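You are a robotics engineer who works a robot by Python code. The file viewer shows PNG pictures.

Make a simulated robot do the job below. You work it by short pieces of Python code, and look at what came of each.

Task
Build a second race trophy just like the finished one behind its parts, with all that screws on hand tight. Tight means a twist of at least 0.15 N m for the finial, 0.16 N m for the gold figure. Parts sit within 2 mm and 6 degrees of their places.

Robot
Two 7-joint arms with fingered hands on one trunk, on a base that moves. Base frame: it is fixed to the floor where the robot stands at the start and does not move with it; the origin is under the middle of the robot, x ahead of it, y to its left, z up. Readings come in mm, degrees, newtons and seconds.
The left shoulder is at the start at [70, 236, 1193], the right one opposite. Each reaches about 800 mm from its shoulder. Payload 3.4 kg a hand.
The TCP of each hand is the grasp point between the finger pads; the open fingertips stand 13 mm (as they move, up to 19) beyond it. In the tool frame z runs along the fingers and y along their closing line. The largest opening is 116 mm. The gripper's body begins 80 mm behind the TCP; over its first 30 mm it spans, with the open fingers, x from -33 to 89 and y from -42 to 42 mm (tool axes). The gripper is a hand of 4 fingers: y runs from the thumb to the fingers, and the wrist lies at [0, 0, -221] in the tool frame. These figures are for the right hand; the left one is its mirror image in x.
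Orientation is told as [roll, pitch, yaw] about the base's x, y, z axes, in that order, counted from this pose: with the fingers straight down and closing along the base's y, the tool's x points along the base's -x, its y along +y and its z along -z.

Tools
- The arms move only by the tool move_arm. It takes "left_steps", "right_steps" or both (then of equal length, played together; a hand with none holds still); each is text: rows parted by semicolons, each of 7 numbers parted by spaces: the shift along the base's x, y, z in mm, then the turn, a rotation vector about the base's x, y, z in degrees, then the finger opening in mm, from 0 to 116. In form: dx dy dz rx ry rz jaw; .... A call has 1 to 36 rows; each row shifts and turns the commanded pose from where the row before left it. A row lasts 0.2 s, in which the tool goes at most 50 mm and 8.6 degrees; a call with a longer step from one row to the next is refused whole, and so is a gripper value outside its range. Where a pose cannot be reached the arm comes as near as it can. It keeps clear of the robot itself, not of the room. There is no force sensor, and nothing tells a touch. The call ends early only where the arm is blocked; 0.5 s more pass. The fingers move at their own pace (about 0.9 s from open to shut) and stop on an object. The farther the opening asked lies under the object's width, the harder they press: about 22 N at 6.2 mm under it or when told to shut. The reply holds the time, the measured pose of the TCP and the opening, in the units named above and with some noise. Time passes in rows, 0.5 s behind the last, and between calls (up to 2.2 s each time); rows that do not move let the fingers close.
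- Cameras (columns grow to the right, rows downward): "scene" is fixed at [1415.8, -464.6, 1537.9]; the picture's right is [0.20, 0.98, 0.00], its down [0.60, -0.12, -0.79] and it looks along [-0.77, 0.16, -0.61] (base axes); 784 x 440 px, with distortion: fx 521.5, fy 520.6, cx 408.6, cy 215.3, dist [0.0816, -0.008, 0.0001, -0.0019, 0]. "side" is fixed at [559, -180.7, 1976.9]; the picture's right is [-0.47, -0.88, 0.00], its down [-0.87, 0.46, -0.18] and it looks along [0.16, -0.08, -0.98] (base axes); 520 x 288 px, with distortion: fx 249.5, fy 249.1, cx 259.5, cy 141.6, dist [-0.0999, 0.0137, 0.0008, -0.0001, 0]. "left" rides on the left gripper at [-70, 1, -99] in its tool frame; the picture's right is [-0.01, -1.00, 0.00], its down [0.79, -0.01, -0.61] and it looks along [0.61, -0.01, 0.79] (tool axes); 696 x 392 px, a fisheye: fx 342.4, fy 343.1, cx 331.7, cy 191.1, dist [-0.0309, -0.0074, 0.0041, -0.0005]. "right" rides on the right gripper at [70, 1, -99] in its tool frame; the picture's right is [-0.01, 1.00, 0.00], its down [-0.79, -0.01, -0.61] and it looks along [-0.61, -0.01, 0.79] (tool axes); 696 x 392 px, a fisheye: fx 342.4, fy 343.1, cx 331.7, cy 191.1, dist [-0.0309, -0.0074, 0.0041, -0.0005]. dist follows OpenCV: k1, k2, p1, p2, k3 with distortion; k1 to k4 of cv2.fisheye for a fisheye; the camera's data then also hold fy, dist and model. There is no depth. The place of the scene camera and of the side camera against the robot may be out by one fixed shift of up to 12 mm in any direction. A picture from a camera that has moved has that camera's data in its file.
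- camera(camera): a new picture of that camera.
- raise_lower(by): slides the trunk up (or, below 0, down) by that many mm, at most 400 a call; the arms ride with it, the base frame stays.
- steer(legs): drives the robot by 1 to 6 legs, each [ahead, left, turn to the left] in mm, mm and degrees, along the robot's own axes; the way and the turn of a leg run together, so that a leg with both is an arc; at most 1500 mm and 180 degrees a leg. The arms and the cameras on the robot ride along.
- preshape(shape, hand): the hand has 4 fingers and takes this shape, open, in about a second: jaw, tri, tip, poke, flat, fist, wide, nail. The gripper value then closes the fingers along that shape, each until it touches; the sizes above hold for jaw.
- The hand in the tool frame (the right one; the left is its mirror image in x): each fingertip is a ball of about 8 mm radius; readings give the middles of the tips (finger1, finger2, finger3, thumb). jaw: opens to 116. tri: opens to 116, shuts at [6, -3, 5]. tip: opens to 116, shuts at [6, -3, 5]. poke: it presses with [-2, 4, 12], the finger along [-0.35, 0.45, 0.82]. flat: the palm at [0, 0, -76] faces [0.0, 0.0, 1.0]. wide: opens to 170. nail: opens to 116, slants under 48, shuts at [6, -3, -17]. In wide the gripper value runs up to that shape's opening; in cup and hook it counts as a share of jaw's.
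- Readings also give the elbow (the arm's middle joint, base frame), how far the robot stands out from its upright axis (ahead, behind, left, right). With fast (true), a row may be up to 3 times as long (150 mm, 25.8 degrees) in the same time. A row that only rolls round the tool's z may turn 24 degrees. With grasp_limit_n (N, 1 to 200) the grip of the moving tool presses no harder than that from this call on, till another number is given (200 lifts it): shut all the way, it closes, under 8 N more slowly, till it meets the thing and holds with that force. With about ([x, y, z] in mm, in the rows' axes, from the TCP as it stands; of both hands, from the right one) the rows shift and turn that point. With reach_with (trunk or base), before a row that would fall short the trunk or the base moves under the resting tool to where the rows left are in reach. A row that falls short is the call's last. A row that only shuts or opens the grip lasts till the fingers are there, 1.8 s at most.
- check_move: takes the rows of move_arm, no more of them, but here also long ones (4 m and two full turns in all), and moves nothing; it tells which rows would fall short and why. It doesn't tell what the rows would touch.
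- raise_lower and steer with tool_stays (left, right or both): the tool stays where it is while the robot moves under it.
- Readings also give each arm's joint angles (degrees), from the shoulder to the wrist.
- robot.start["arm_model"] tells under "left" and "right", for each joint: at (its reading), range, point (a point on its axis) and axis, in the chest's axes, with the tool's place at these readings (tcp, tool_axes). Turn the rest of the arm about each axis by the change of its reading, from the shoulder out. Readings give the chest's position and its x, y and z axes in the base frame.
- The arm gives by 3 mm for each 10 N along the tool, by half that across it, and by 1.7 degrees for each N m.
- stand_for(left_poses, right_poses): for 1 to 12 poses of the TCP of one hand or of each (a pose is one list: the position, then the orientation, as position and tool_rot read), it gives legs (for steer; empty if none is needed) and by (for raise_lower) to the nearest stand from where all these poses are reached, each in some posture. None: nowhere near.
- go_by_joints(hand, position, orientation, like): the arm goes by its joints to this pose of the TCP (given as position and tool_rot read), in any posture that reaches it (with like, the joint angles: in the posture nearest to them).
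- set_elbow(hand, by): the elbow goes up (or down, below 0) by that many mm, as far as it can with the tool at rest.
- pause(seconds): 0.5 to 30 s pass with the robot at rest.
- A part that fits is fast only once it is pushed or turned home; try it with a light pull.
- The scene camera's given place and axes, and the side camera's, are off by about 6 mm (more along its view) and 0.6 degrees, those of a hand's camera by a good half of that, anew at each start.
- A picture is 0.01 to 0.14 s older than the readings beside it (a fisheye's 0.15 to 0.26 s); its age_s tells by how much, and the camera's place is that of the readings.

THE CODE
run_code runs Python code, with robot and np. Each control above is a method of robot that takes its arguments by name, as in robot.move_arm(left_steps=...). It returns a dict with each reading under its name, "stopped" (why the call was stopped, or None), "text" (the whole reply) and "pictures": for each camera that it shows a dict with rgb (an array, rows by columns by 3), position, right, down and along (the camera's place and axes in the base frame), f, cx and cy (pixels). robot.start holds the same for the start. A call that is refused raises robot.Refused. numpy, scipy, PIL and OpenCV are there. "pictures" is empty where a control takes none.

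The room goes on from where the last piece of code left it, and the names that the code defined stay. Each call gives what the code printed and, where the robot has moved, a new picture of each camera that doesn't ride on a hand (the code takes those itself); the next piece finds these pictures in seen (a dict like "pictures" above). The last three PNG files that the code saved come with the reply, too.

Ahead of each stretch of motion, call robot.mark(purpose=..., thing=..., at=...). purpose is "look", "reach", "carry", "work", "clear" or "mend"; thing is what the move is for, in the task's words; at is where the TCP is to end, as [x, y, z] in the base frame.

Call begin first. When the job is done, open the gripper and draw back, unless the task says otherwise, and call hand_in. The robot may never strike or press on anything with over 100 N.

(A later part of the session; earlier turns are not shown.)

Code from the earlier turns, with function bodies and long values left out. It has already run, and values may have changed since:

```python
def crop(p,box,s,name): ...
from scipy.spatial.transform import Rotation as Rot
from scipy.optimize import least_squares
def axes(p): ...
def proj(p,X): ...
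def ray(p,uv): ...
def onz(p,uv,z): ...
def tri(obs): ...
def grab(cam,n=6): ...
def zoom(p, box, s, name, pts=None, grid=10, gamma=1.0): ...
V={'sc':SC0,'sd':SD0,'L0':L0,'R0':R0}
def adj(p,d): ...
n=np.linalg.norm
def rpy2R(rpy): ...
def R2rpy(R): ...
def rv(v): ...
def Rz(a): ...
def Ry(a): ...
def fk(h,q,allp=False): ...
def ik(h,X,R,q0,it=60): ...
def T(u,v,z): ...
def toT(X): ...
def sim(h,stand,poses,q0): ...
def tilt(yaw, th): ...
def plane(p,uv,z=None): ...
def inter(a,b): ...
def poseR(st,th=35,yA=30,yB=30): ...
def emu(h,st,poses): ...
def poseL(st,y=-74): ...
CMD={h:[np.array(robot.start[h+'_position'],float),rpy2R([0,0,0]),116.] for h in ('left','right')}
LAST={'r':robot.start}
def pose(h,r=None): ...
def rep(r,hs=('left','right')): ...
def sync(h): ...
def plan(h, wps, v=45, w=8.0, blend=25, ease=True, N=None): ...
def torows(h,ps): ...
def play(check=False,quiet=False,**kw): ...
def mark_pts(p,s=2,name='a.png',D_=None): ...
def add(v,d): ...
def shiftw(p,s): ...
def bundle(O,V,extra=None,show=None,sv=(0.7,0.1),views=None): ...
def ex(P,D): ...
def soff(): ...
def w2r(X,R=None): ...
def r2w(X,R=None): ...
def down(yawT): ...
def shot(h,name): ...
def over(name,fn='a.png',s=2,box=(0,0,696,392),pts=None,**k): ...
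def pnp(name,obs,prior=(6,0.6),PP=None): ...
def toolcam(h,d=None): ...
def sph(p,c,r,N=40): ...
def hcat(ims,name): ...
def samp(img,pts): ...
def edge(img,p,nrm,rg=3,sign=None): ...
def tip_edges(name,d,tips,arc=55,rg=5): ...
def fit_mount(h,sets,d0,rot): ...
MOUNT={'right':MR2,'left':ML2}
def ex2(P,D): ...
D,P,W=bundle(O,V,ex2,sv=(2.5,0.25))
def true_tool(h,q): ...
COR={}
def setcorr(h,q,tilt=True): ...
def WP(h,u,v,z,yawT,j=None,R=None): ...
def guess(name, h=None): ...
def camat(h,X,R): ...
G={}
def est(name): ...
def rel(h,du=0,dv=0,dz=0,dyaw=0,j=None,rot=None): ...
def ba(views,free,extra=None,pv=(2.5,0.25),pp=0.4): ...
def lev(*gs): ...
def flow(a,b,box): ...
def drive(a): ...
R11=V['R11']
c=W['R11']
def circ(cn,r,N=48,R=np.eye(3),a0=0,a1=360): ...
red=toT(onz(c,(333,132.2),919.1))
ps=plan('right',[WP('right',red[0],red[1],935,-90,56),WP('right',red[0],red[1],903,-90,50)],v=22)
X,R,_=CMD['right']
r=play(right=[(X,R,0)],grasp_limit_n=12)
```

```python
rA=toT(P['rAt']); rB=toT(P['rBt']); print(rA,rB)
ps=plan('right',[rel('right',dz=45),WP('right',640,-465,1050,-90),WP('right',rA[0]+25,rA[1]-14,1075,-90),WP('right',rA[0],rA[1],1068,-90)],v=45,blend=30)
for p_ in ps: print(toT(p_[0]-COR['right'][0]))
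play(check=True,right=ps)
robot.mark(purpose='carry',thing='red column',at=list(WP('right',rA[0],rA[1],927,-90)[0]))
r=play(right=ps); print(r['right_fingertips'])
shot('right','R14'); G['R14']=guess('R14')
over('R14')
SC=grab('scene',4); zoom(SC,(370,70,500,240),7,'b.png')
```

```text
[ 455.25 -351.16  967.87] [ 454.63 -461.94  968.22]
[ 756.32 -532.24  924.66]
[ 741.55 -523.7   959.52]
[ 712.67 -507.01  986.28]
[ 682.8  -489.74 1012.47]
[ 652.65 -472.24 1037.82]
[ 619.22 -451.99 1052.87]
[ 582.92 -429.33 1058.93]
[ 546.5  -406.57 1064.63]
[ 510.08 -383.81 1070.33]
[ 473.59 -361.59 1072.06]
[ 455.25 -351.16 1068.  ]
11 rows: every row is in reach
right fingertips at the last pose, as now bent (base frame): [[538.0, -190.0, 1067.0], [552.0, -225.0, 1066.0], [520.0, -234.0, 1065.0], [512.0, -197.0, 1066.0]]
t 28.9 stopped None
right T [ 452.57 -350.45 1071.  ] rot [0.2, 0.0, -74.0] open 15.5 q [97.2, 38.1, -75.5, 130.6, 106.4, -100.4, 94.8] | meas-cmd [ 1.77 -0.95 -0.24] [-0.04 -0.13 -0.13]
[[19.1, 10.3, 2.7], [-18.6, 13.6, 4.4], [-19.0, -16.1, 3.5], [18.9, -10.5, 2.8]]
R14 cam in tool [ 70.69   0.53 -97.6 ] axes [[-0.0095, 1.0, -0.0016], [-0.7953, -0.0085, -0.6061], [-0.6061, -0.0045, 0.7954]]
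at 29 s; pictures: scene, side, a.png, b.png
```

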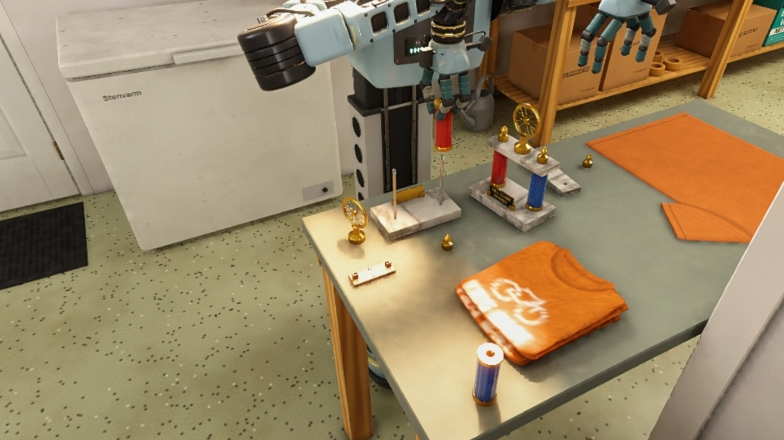

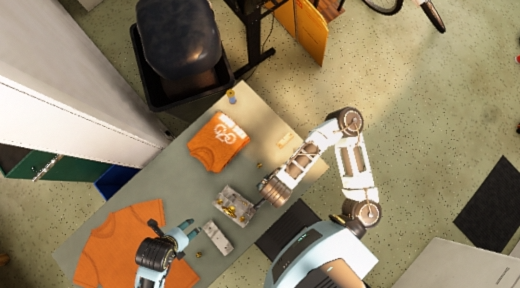

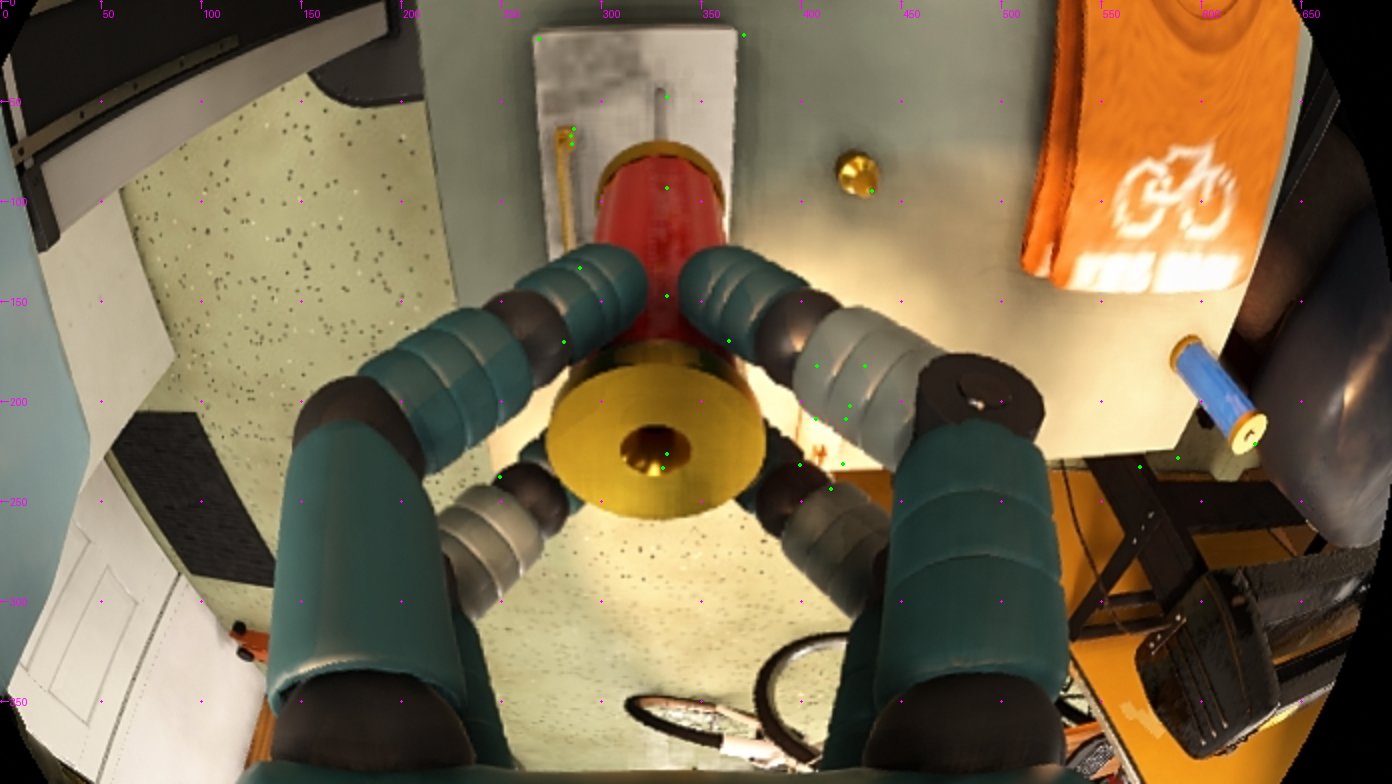

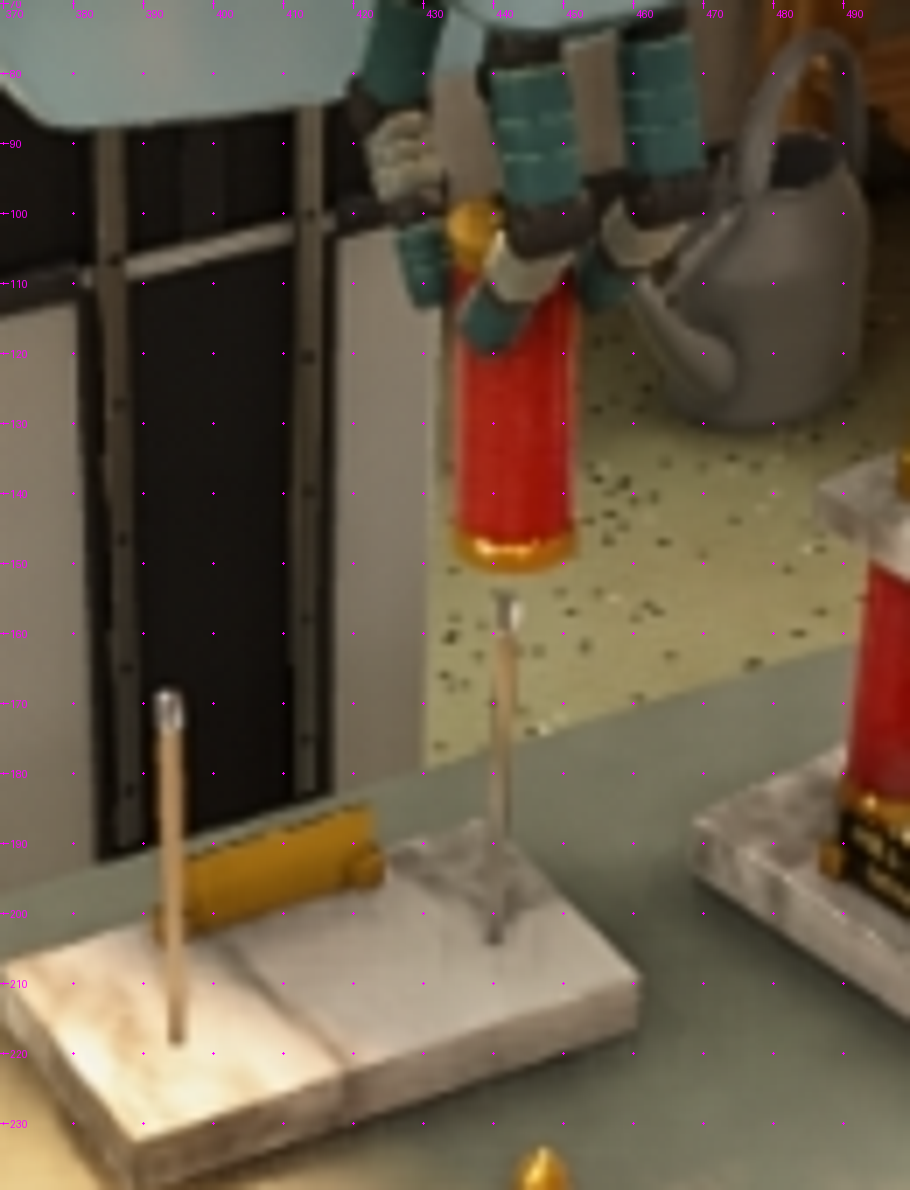

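```python
def fit_col(name,x0=None,show='a.png'):
    # column pose in tool frame: top centre (3) and bottom centre xy offset (2)
    tc=toolcam('right',MOUNT['right']); img=V[name]['rgb'].astype(float); x=np.array(x0 if x0 is not None else [-2,-1,-16,0,0],float)
    def curves(x):
        top=x[:3]; ax=np.array([x[3]-x[0],x[4]-x[1],100.]); ax/=n(ax); e1=np.array([1,0,0.])-ax*ax[0]; e1/=n(e1); R=np.array([e1,np.cross(ax,e1),ax]).T
        return top,ax,R
    spec=[(0,18.35,-180,180,36),(0,6.0,-180,180,18),(100,18.35,-62,66,16)]
    def pts(x,da=0):
        top,ax,R=curves(x); return np.vstack([circ(top+ax*s,r,N,R,a0+da,a1+da) for s,r,a0,a1,N in spec])
    for rg in (6,3,2):
        q=proj(tc,pts(x)); t=proj(tc,pts(x,1))-q; nr=np.stack([t[:,1],-t[:,0]],1); nr/=n(nr,axis=1)[:,None]
        E=[edge(img,a,b,rg) for a,b in zip(q,nr)]; e=np.array([a for a,m in E]); ok=np.array([m>10 for a,m in E])
        s=least_squares(lambda x:(((proj(tc,pts(x))-e)*nr).sum(1)/0.3)[ok],x,loss='cauchy'); x=s.x
    top,ax,R=curves(x); print('top',top,'bottom',top+100*ax,'tilt',np.degrees(ax[:2]),'med res px',0.3*np.median(abs(s.fun)))
    zoom(V[name],(255,10,405,270),5,show,pts=proj(tc,pts(x)))
    return top,ax
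fit_col('R12',[0,0,-16,0,0]); fit_col('R13',[0,-1,-16,0,-0.5])
top,ax=fit_col('R14',[-2,-1.5,-16,3,-1.5])
zoom(V['R14'],(255,5,450,105),7,'b.png')
zoom(V['R14'],(500,110,660,240),7,'c.png')
```

```text
top [ -0.64   0.66 -13.89] bottom [-0.86  0.92 86.11] tilt [-0.13  0.15] med res px 0.15104780648919983
top [ -0.34  -1.12 -15.03] bottom [-0.59 -0.88 84.97] tilt [-0.14  0.14] med res px 0.14566095477239877
top [ -1.17  -1.78 -16.19] bottom [ 2.63 -1.85 83.73] tilt [ 2.18 -0.04] med res px 0.22781231847847166
at 29 s; pictures: a.png, b.png, c.png
```

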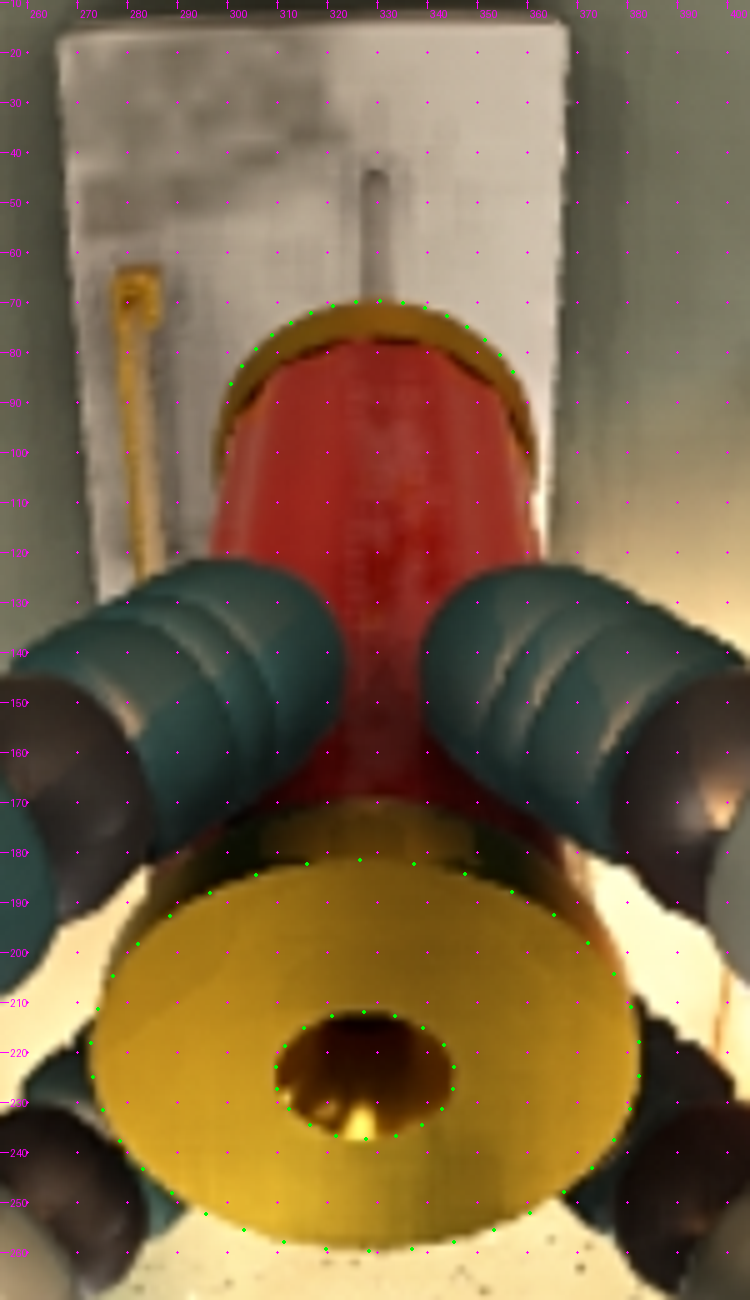

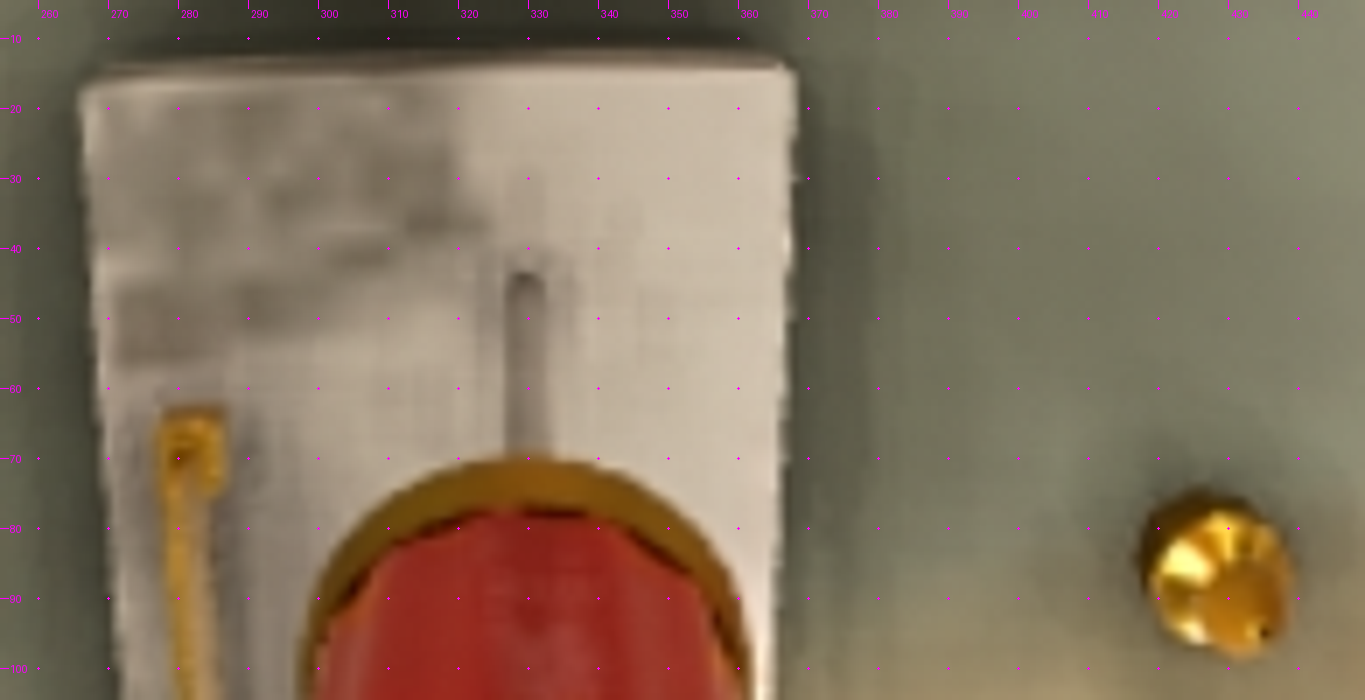

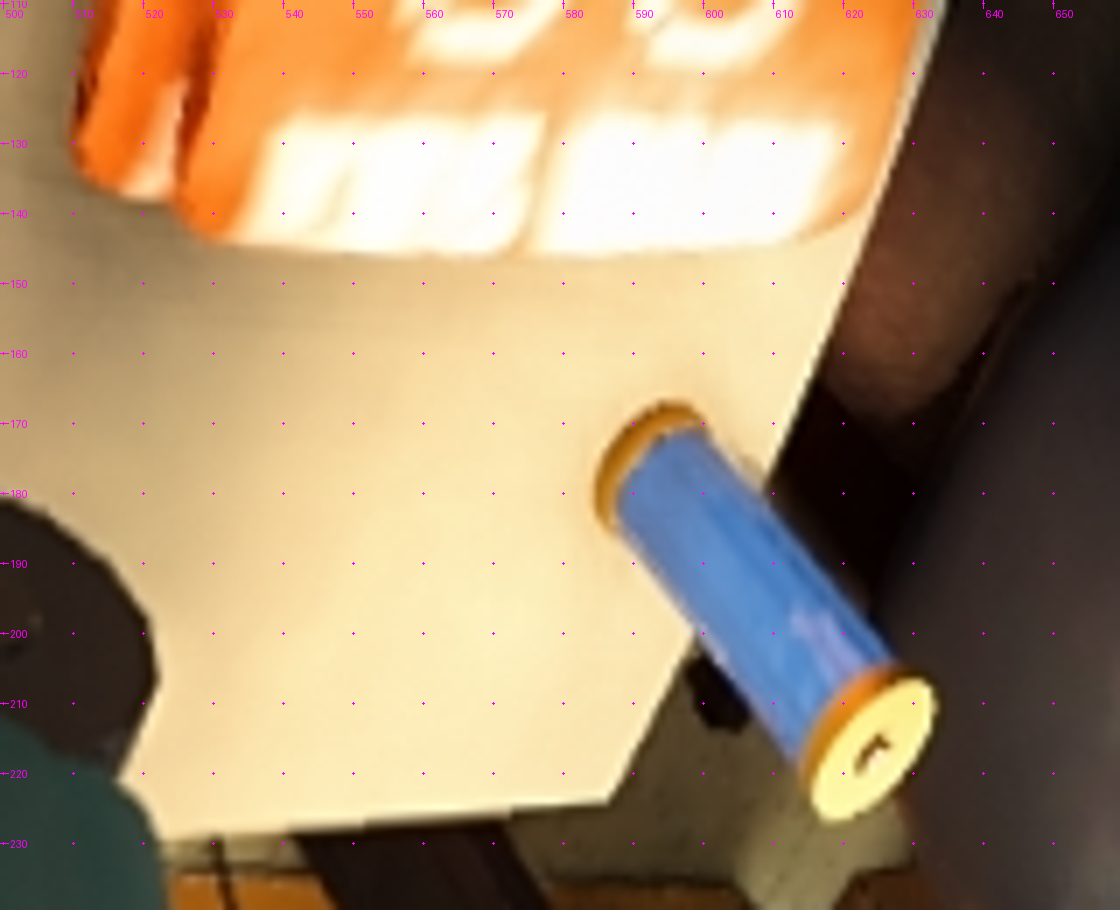

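```python
add('R14',{'B2':(266,16.8),'B3':(368.3,14.3),'rAf':(329.6,45.8),'blue':(624,216.7),'tab2':(586.5,224.3),'cAb':(282.3,62.3),'f1b':(431.5,92)})
Q=ba(['R14'],[],pv=(8,0.4))
X,R=setcorr('right',W['R14'])
bot=X+R@(top+100*ax); print('bottom',toT(bot),'axis',np.degrees(toT(R@ax)[:2]),'rod',rA)
SCc=dict(W['sc']); SCc['rgb']=SC['rgb']
zoom(SCc,(420,95,470,175),14,'a.png',pts=proj(SCc,np.vstack([circ(bot,18.35,24),[P['rAt']],circ(X+R@top,18.35,24)])))
```

```text
R14 d [ 0.39 -0.35  2.17] TCP [ 456.46 -352.   1070.54] [  0.57  -0.28 -90.13] {}
  cAb [ 409.66 -366.96  842.7 ] [-0.54 -0.12  0.1 ]
true TCP [ 456.46 -352.   1070.54] rot(T) [  0.57  -0.28 -90.13] cmd-true [-5.66  2.5   0.7 ] [0.36 0.48 0.15]
bottom [ 455.44 -349.78  986.79] axis [0.53 1.89] rod [ 455.25 -351.16  967.87]
at 29 s; pictures: a.png
```

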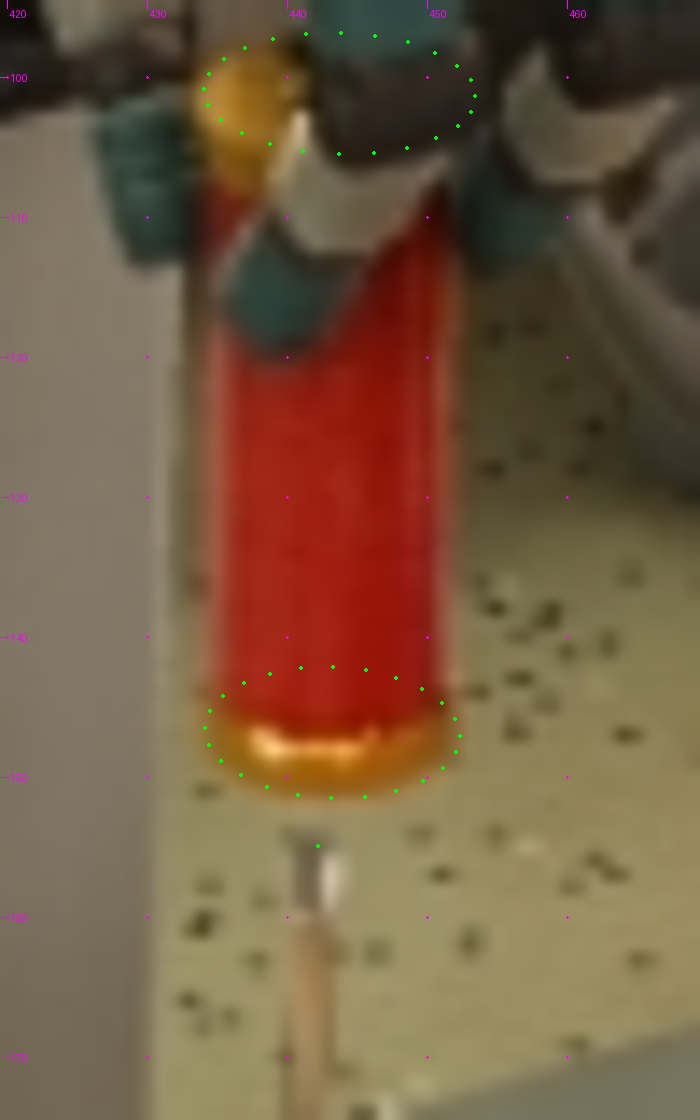

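```python
def col_pose(top,ax,rod,zb,R0,h='right',j=None):
    a=R0@ax; w=np.cross(a,[0,0,-1.]); Rn=Rot.from_rotvec(w/n(w)*np.arcsin(n(w))).as_matrix()@R0
    Xn=T(rod[0],rod[1],zb)-Rn@(top+100*ax); dX,dR=COR[h]
    return (Xn+dX,dR@Rn,j)
ps=[col_pose(top,ax,rA,z,R,j=0) for z in (980,972,964,954,940,925)]
r=play(right=ps); print(r['right_fingertips'])
shot('right','R15'); G['R15']=guess('R15')
top2,ax2=fit_col('R15',list(top)+list((top+100*ax)[:2]))
over('R15','b.png')
SC=grab('scene',4); zoom(SC,(370,70,500,240),7,'c.png')
```

```text
t 30.6 stopped None
right T [ 451.81 -349.81 1009.5 ] rot [-0.1, -1.8, -74.1] open 15.5 q [91.3, 37.3, -83.0, 132.7, 96.2, -96.8, 95.8] | meas-cmd [ 0.43 -1.7   0.03] [ 0.11 -0.32 -0.24]
[[19.1, 10.3, 2.7], [-18.6, 13.6, 4.4], [-19.0, -16.1, 3.5], [18.9, -10.5, 2.8]]
R15 cam in tool [ 70.64   1.38 -98.47] axes [[-0.0091, 1.0, 0.0021], [-0.7944, -0.006, -0.6074], [-0.6074, -0.0072, 0.7944]]
top [ -0.98  -2.41 -16.36] bottom [ 1.6   2.22 83.5 ] tilt [1.48 2.66] med res px 0.1902335197112973
at 31 s; pictures: scene, side, a.png, b.png, c.png
```

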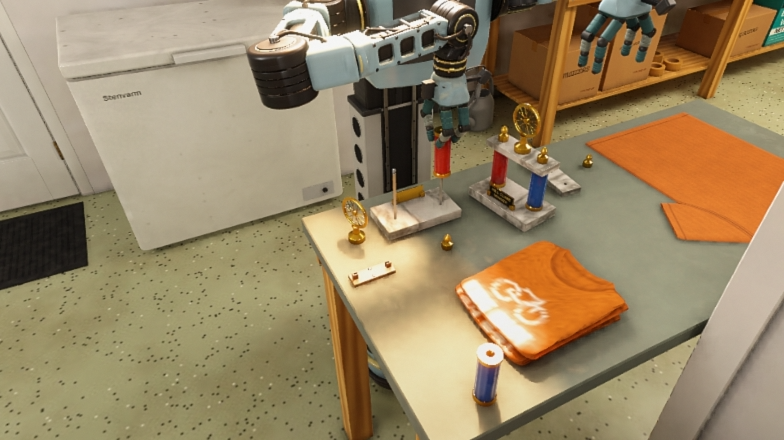

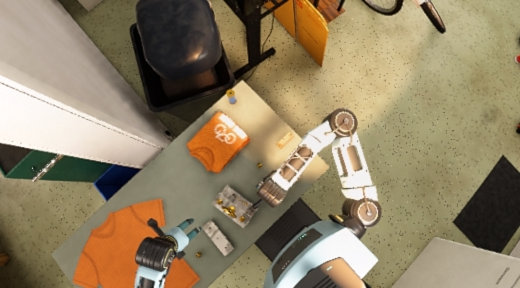

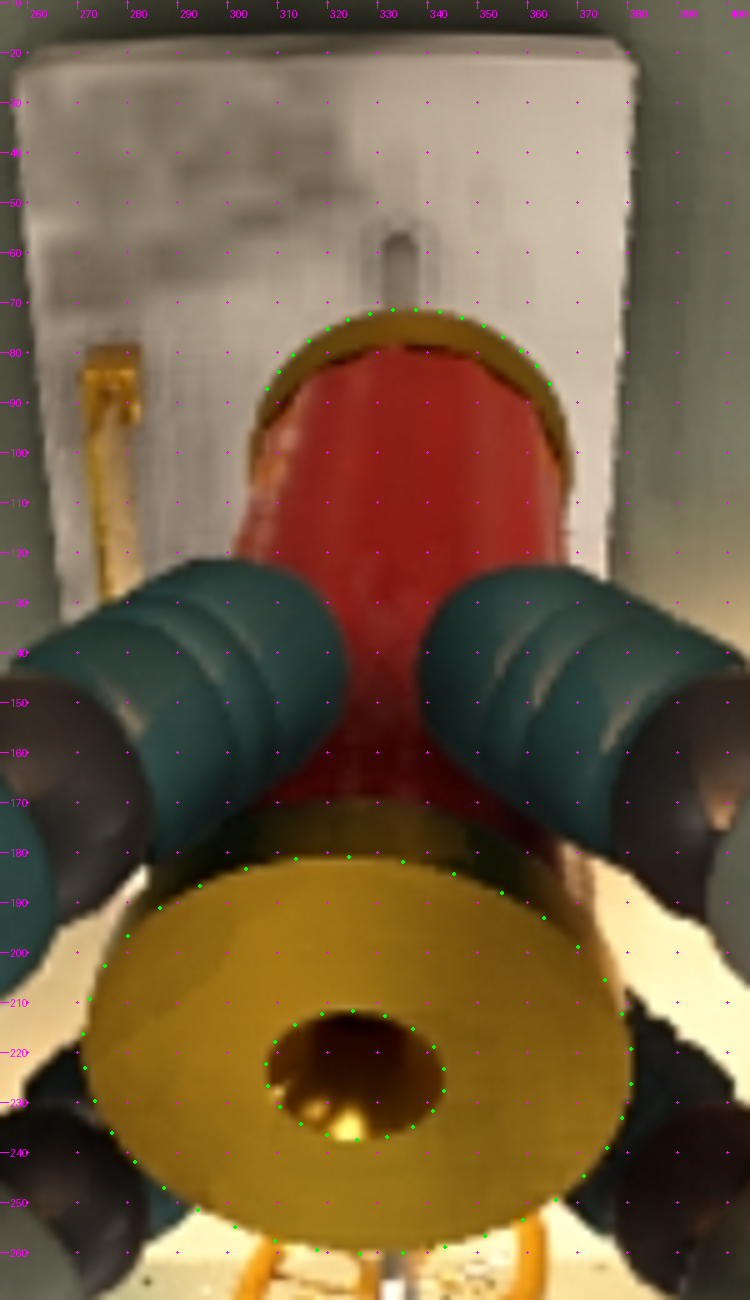

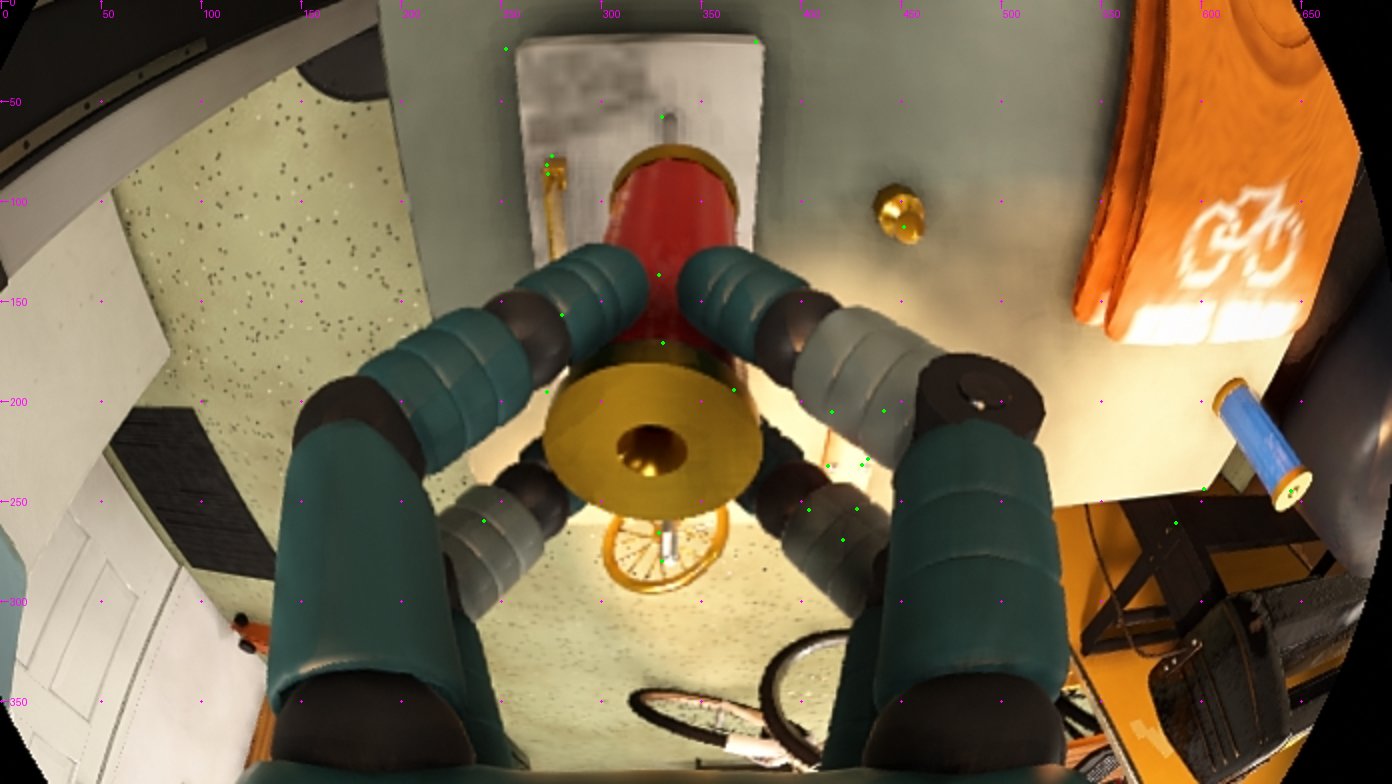

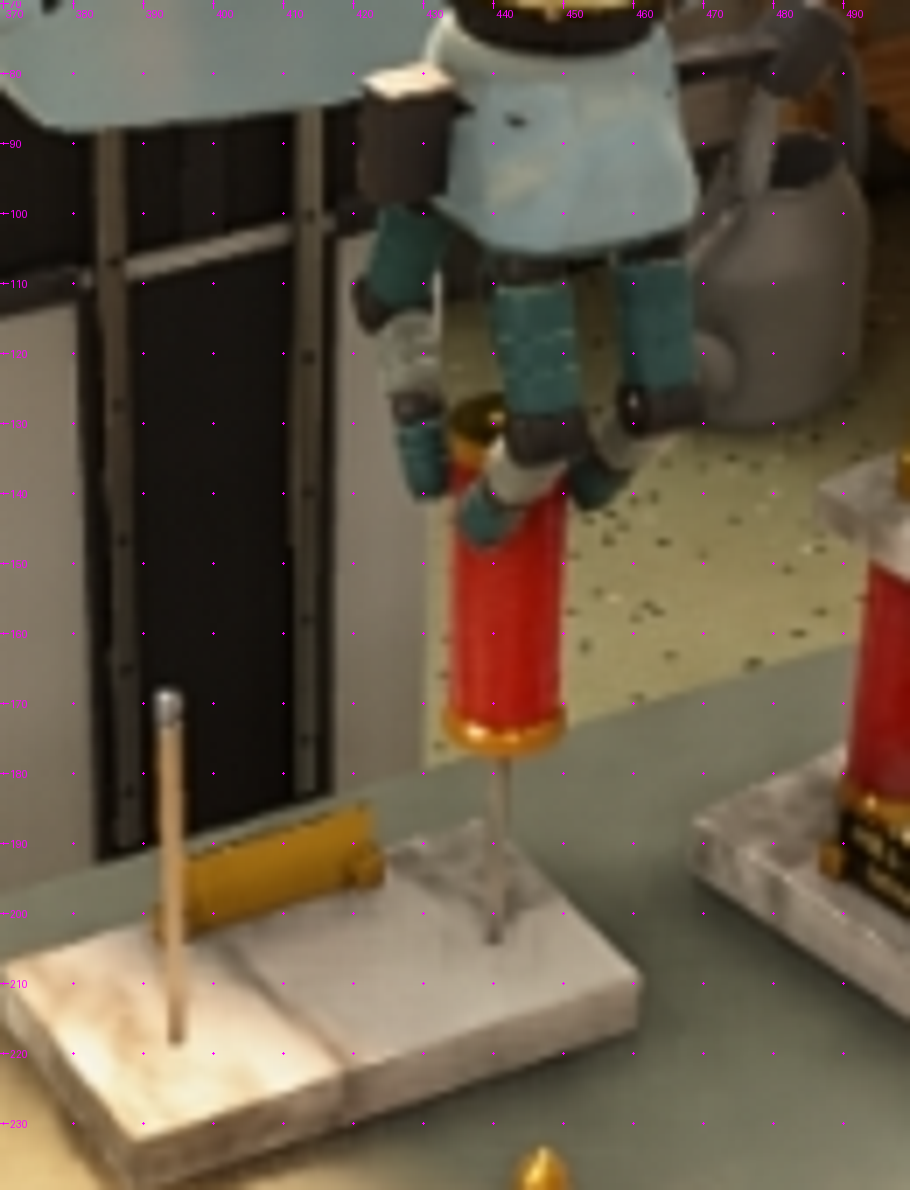

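```python
add('R15',{'B2':(257.3,24.5),'B3':(382,22),'rAf':(334.4,58.7),'rBt':(333.3,281.5),'blue':(645.5,243.8),'cAb':(277.3,78.5)})
Q=ba(['R15'],[],pv=(4,0.4))
X,R=setcorr('right',W['R15'])
print('top',toT(X+R@top2),'bottom',toT(X+R@(top2+100*ax2)),rA)
gp=top2+ax2*20   # grip point of the column in the tool frame
dX,dR=COR['right']
def gpose(z,j=0): return (T(rA[0],rA[1],z+80)-R@gp+dX,CMD['right'][1],j)
ps=[gpose(z) for z in (915,895,875,858,848,843)]
r=play(right=ps)
shot('right','R16'); G['R16']=guess('R16')
top3,ax3=fit_col('R16',list(top2)+list((top2+100*ax2)[:2]*0.3))
over('R16','b.png')
SC=grab('scene',4); zoom(SC,(370,100,500,240),7,'c.png')
```

```text
R15 d [-3.4   1.49 -0.62] TCP [ 453.88 -349.4  1008.38] [  0.19  -2.34 -90.13] {}
  B2 [ 396.4  -319.8   842.61] [ 0.63 -0.06 -0.11]
  rBt [ 453.87 -462.03  968.39] [-0.76 -0.08  0.17]
  cAb [ 409.6  -366.88  842.71] [-0.61 -0.05  0.11]
true TCP [ 453.88 -349.4  1008.38] rot(T) [  0.19  -2.34 -90.13] cmd-true [-2.5   1.29  1.09] [0.52 0.63 0.16]
top [ 451.41 -349.7  1024.76] bottom [ 456.38 -351.21  924.89] [ 455.25 -351.16  967.87]
t 32.1 stopped None
right T [ 454.52 -348.72  928.5 ] rot [-0.2, -1.8, -74.1] open 15.6 q [84.1, 37.6, -94.3, 131.7, 81.6, -89.0, 94.5] | meas-cmd [0.3  0.55 0.81] [ 0.08 -0.23 -0.24]
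R16 cam in tool [ 70.8    1.26 -99.48] axes [[-0.0084, 1.0, 0.0023], [-0.7939, -0.0052, -0.6081], [-0.608, -0.007, 0.7939]]
top [ -1.97  -1.76 -15.41] bottom [-0.17  1.46 84.52] tilt [1.03 1.84] med res px 0.4355238903018765
at 32 s; pictures: scene, side, a.png, b.png, c.png
```

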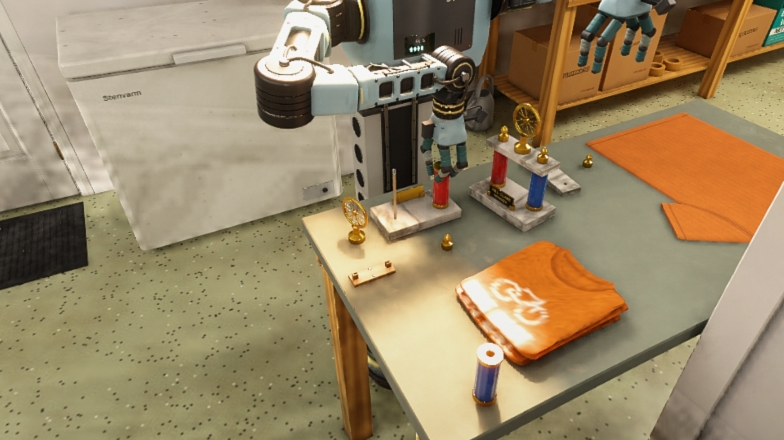

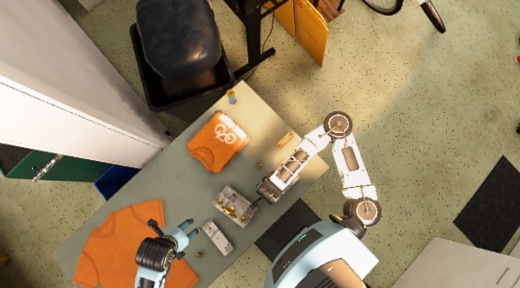

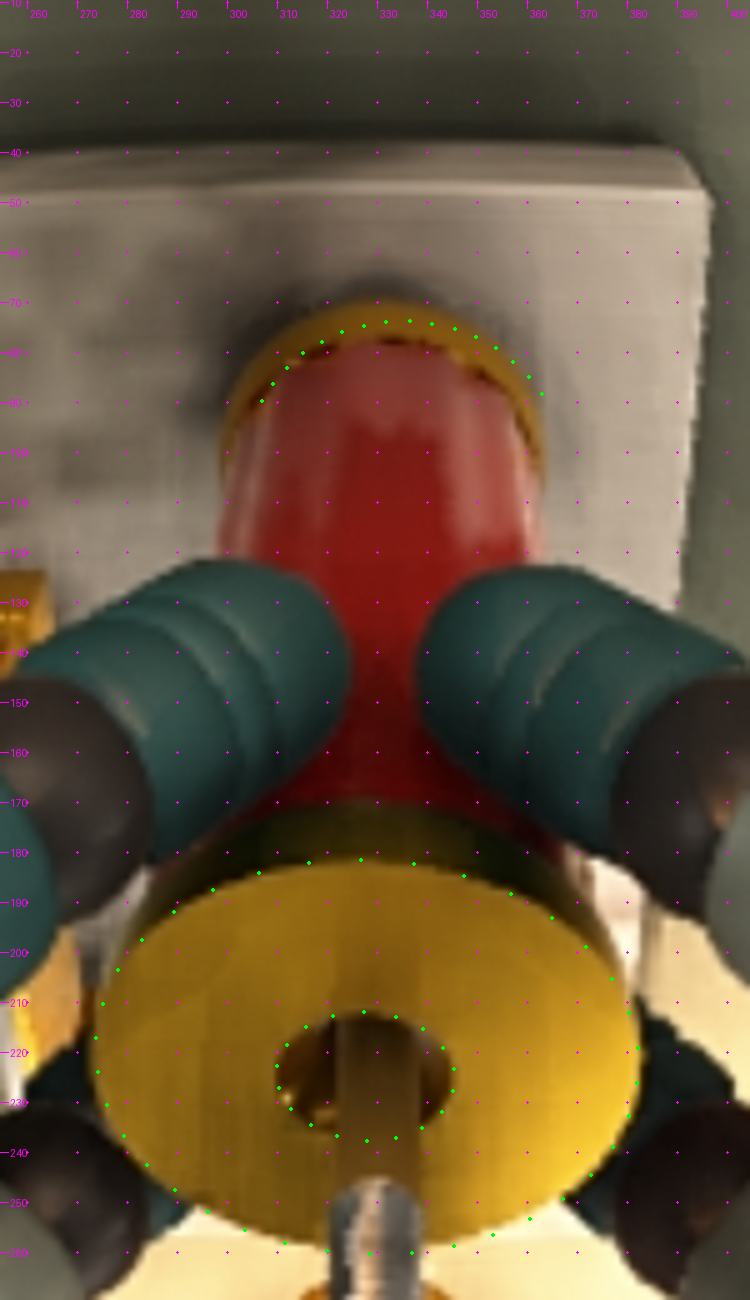

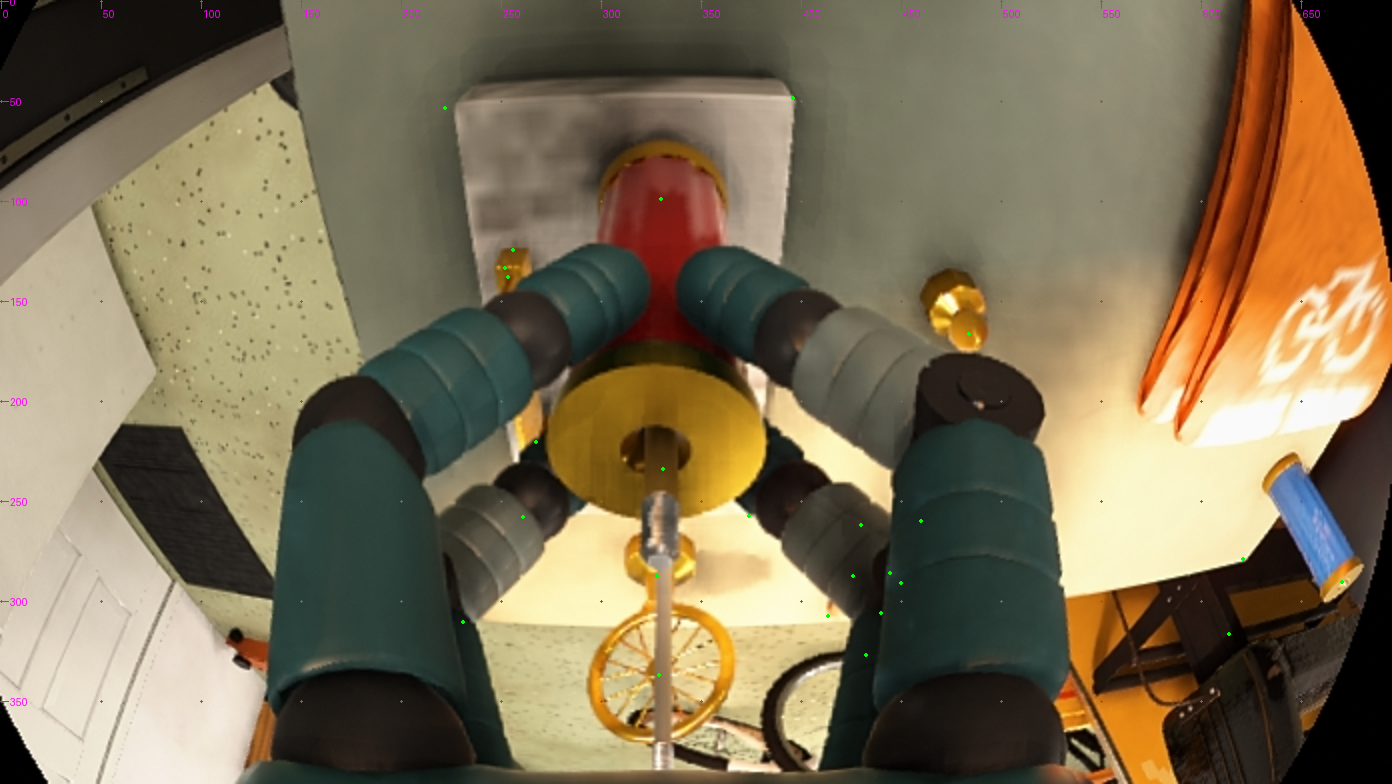

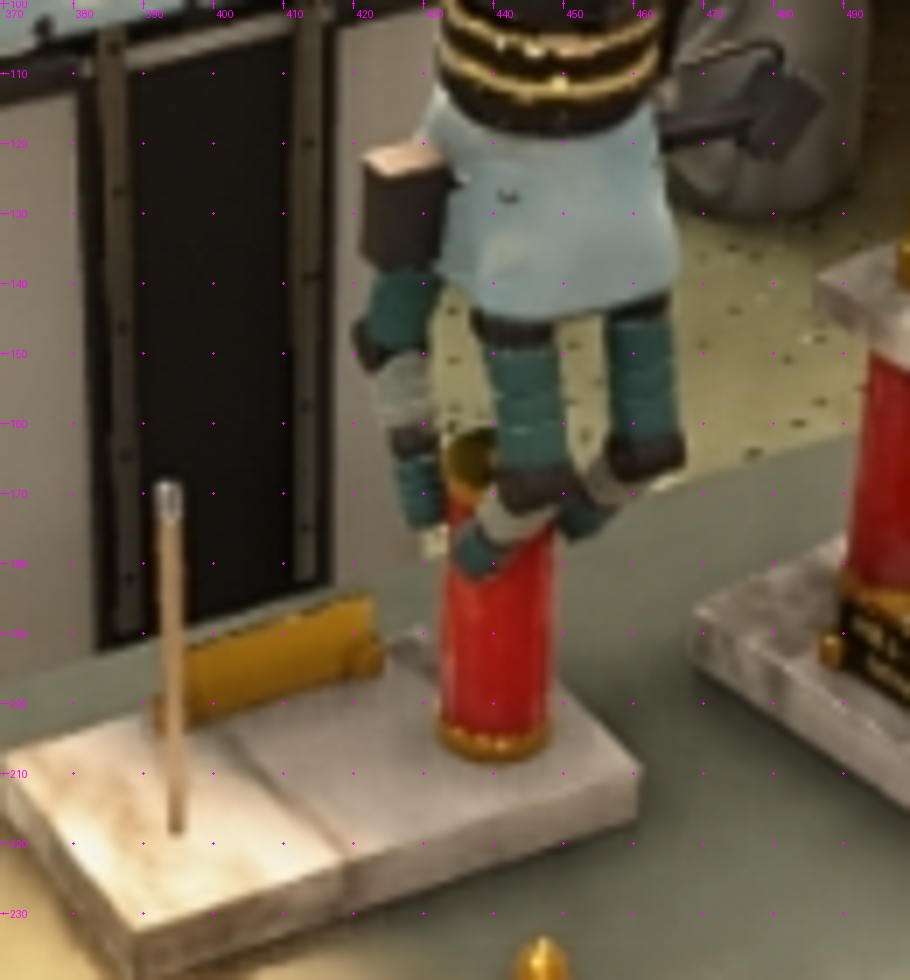

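```python
X,R,_=CMD['right']; blue=toT(P['blue']); print(blue)
robot.mark(purpose='clear',thing='red column',at=list(X+T(0,0,75)))
r=play(right=[(X,R,48)],quiet=True)
ps=plan('right',[rel('right',dz=75,j=56),WP('right',560,-410,1010,-90,60),WP('right',blue[0]-110,blue[1],965,-90,60)],v=45,blend=20)
for p_ in ps: print(toT(p_[0]-COR['right'][0]))
play(check=True,right=ps)
r=play(right=ps[:2],quiet=True) if False else None
robot.mark(purpose='reach',thing='blue column',at=list(WP('right',blue[0],blue[1],902,-90)[0]))
r=play(right=ps)
drive(110)
shot('right','R17'); G['R17']=guess('R17'); over('R17')
```

```text
[ 877.43 -521.02  918.95]
[ 456.72 -350.56  948.3 ]
[ 458.39 -351.52  989.9 ]
[ 485.68 -367.23 1003.95]
[ 523.2  -388.82 1007.01]
[ 560.73 -410.21 1008.46]
[ 598.31 -430.5  1001.69]
[ 635.89 -450.62  993.54]
[ 673.47 -470.73  985.38]
[ 711.06 -490.85  977.23]
[ 748.64 -510.96  969.08]
[ 767.43 -521.02  965.  ]
11 rows: every row is in reach
right fingertips at the last pose, as now bent (base frame): [[906.0, -261.0, 960.0], [917.0, -297.0, 960.0], [855.0, -315.0, 960.0], [844.0, -279.0, 961.0]]
t 35.8 stopped None
right T [ 766.66 -521.46  965.9 ] rot [-1.2, 0.7, -74.0] open 60.0 q [86.6, 26.8, -84.0, 47.0, 85.8, -91.7, 20.0] | meas-cmd [ 1.73 -1.73 -0.19] [ 0.01  0.59 -0.25]
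t 37.8 stopped None
left T [ 652.03  -38.74 1142.5 ] rot [0.0, 0.2, 16.0] open 89.7 q [110.1, 59.1, -81.7, 113.8, -69.4, 108.7, -31.1] | meas-cmd [ 0.79 -0.85  0.2 ] [-0.15  0.16  0.  ]
right T [ 875.97 -521.37  966.  ] rot [-0.8, 0.7, -74.0] open 60.0 q [86.5, 27.0, -84.1, 47.4, 85.7, -91.5, 20.3] | meas-cmd [ 1.73 -1.73 -0.19] [ 0.12  0.21 -0.25]
R17 cam in tool [ 71.4   -0.18 -98.44] axes [[-0.0086, 1.0, 0.0004], [-0.7945, -0.0066, -0.6072], [-0.6072, -0.0055, 0.7945]]
at 38 s; pictures: scene, side, a.png
```

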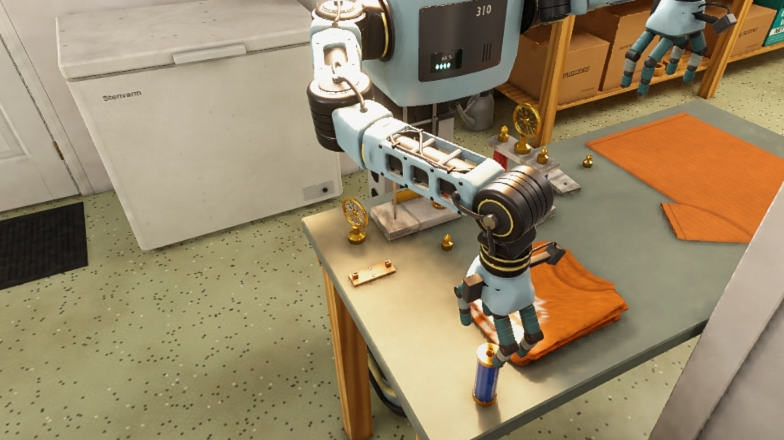

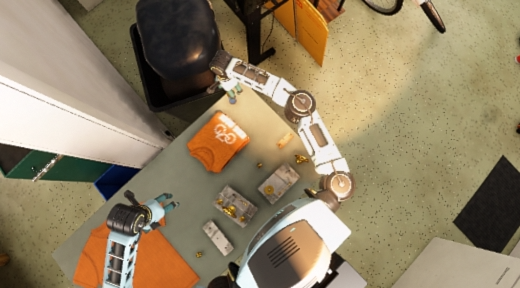

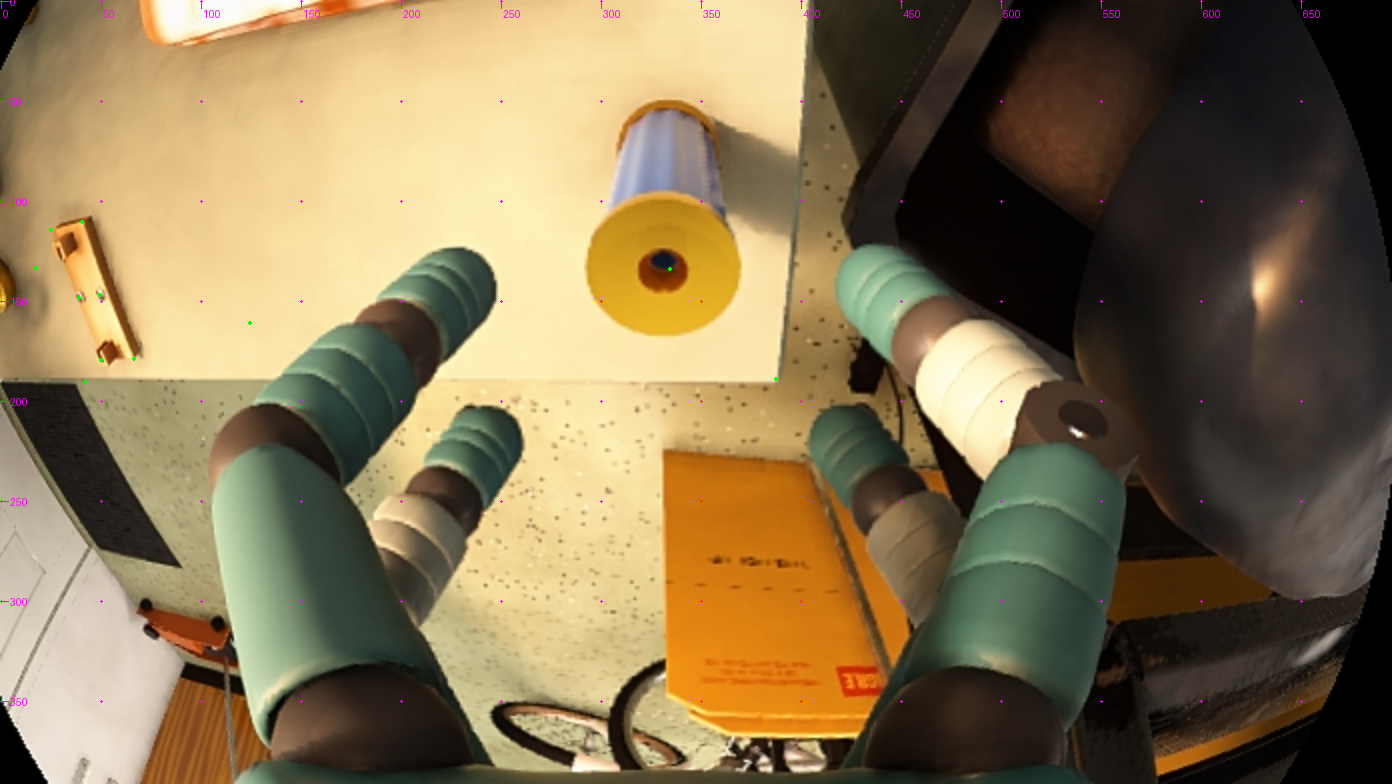

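```python
tb,ab=fit_col('R17',[-0.5,-1.3,45,-1.5,-0.5])
add('R17',{'blue':(331,135),'tab2':(389,190.3),'scr':(39.5,148),'scr2':(50,146.3)})
Q=ba(['R17'],[],pv=(8,0.5))
X,R=true_tool('right',W['R17']); print(toT(X+R@tb),np.degrees(toT(R@ab)[:2]))
setcorr('right',W['R17'])
bl=toT(X+R@tb); bl[:2]=(bl[:2]+blue[:2])/2
ps=plan('right',[WP('right',bl[0],bl[1]-0.7,935,-90,56),WP('right',bl[0],bl[1]-0.7,901.5,-90,48)],v=22)
play(check=True,right=ps)
r=play(right=ps)
shot('right','R18'); G['R18']=guess('R18')
tb,ab=fit_col('R18',[0,0,-16,0,0],show='b.png')
```

```text
top [ 1.27 -0.84 42.78] bottom [ -0.08   0.55 142.76] tilt [-0.77  0.8 ] med res px 0.17856933665126587
R17 d [ 3.61 -1.11 -3.74] TCP [ 878.66 -522.23  961.53] [ -0.77  -0.11 -90.26] {}
[ 877.25 -521.04  918.76] [ 0.02 -0.89]
true TCP [ 878.66 -522.23  961.53] rot(T) [ -0.77  -0.11 -90.26] cmd-true [-4.42  2.59  4.66] [ 0.64 -0.14  0.42]
4 rows: every row is in reach
right fingertips at the last pose, as now bent (base frame): [[1016.0, -229.0, 901.0], [1026.0, -266.0, 900.0], [954.0, -287.0, 900.0], [943.0, -251.0, 901.0]]
t 39.0 stopped None
right T [ 874.11 -521.35  906.3 ] rot [0.0, 0.7, -73.6] open 47.9 q [80.3, 26.9, -84.1, 47.3, 83.2, -84.9, 19.8] | meas-cmd [ 1.18 -2.21  0.14] [ 0.02  0.15 -0.12]
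R18 cam in tool [ 71.32   2.19 -96.94] axes [[-0.0078, 1.0, 0.0022], [-0.7947, -0.0049, -0.607], [-0.607, -0.0064, 0.7947]]
top [  0.94   0.96 -15.7 ] bottom [-0.43  1.24 84.29] tilt [-0.79  0.16] med res px 0.21705882905796045
at 39 s; pictures: scene, side, a.png, b.png
```

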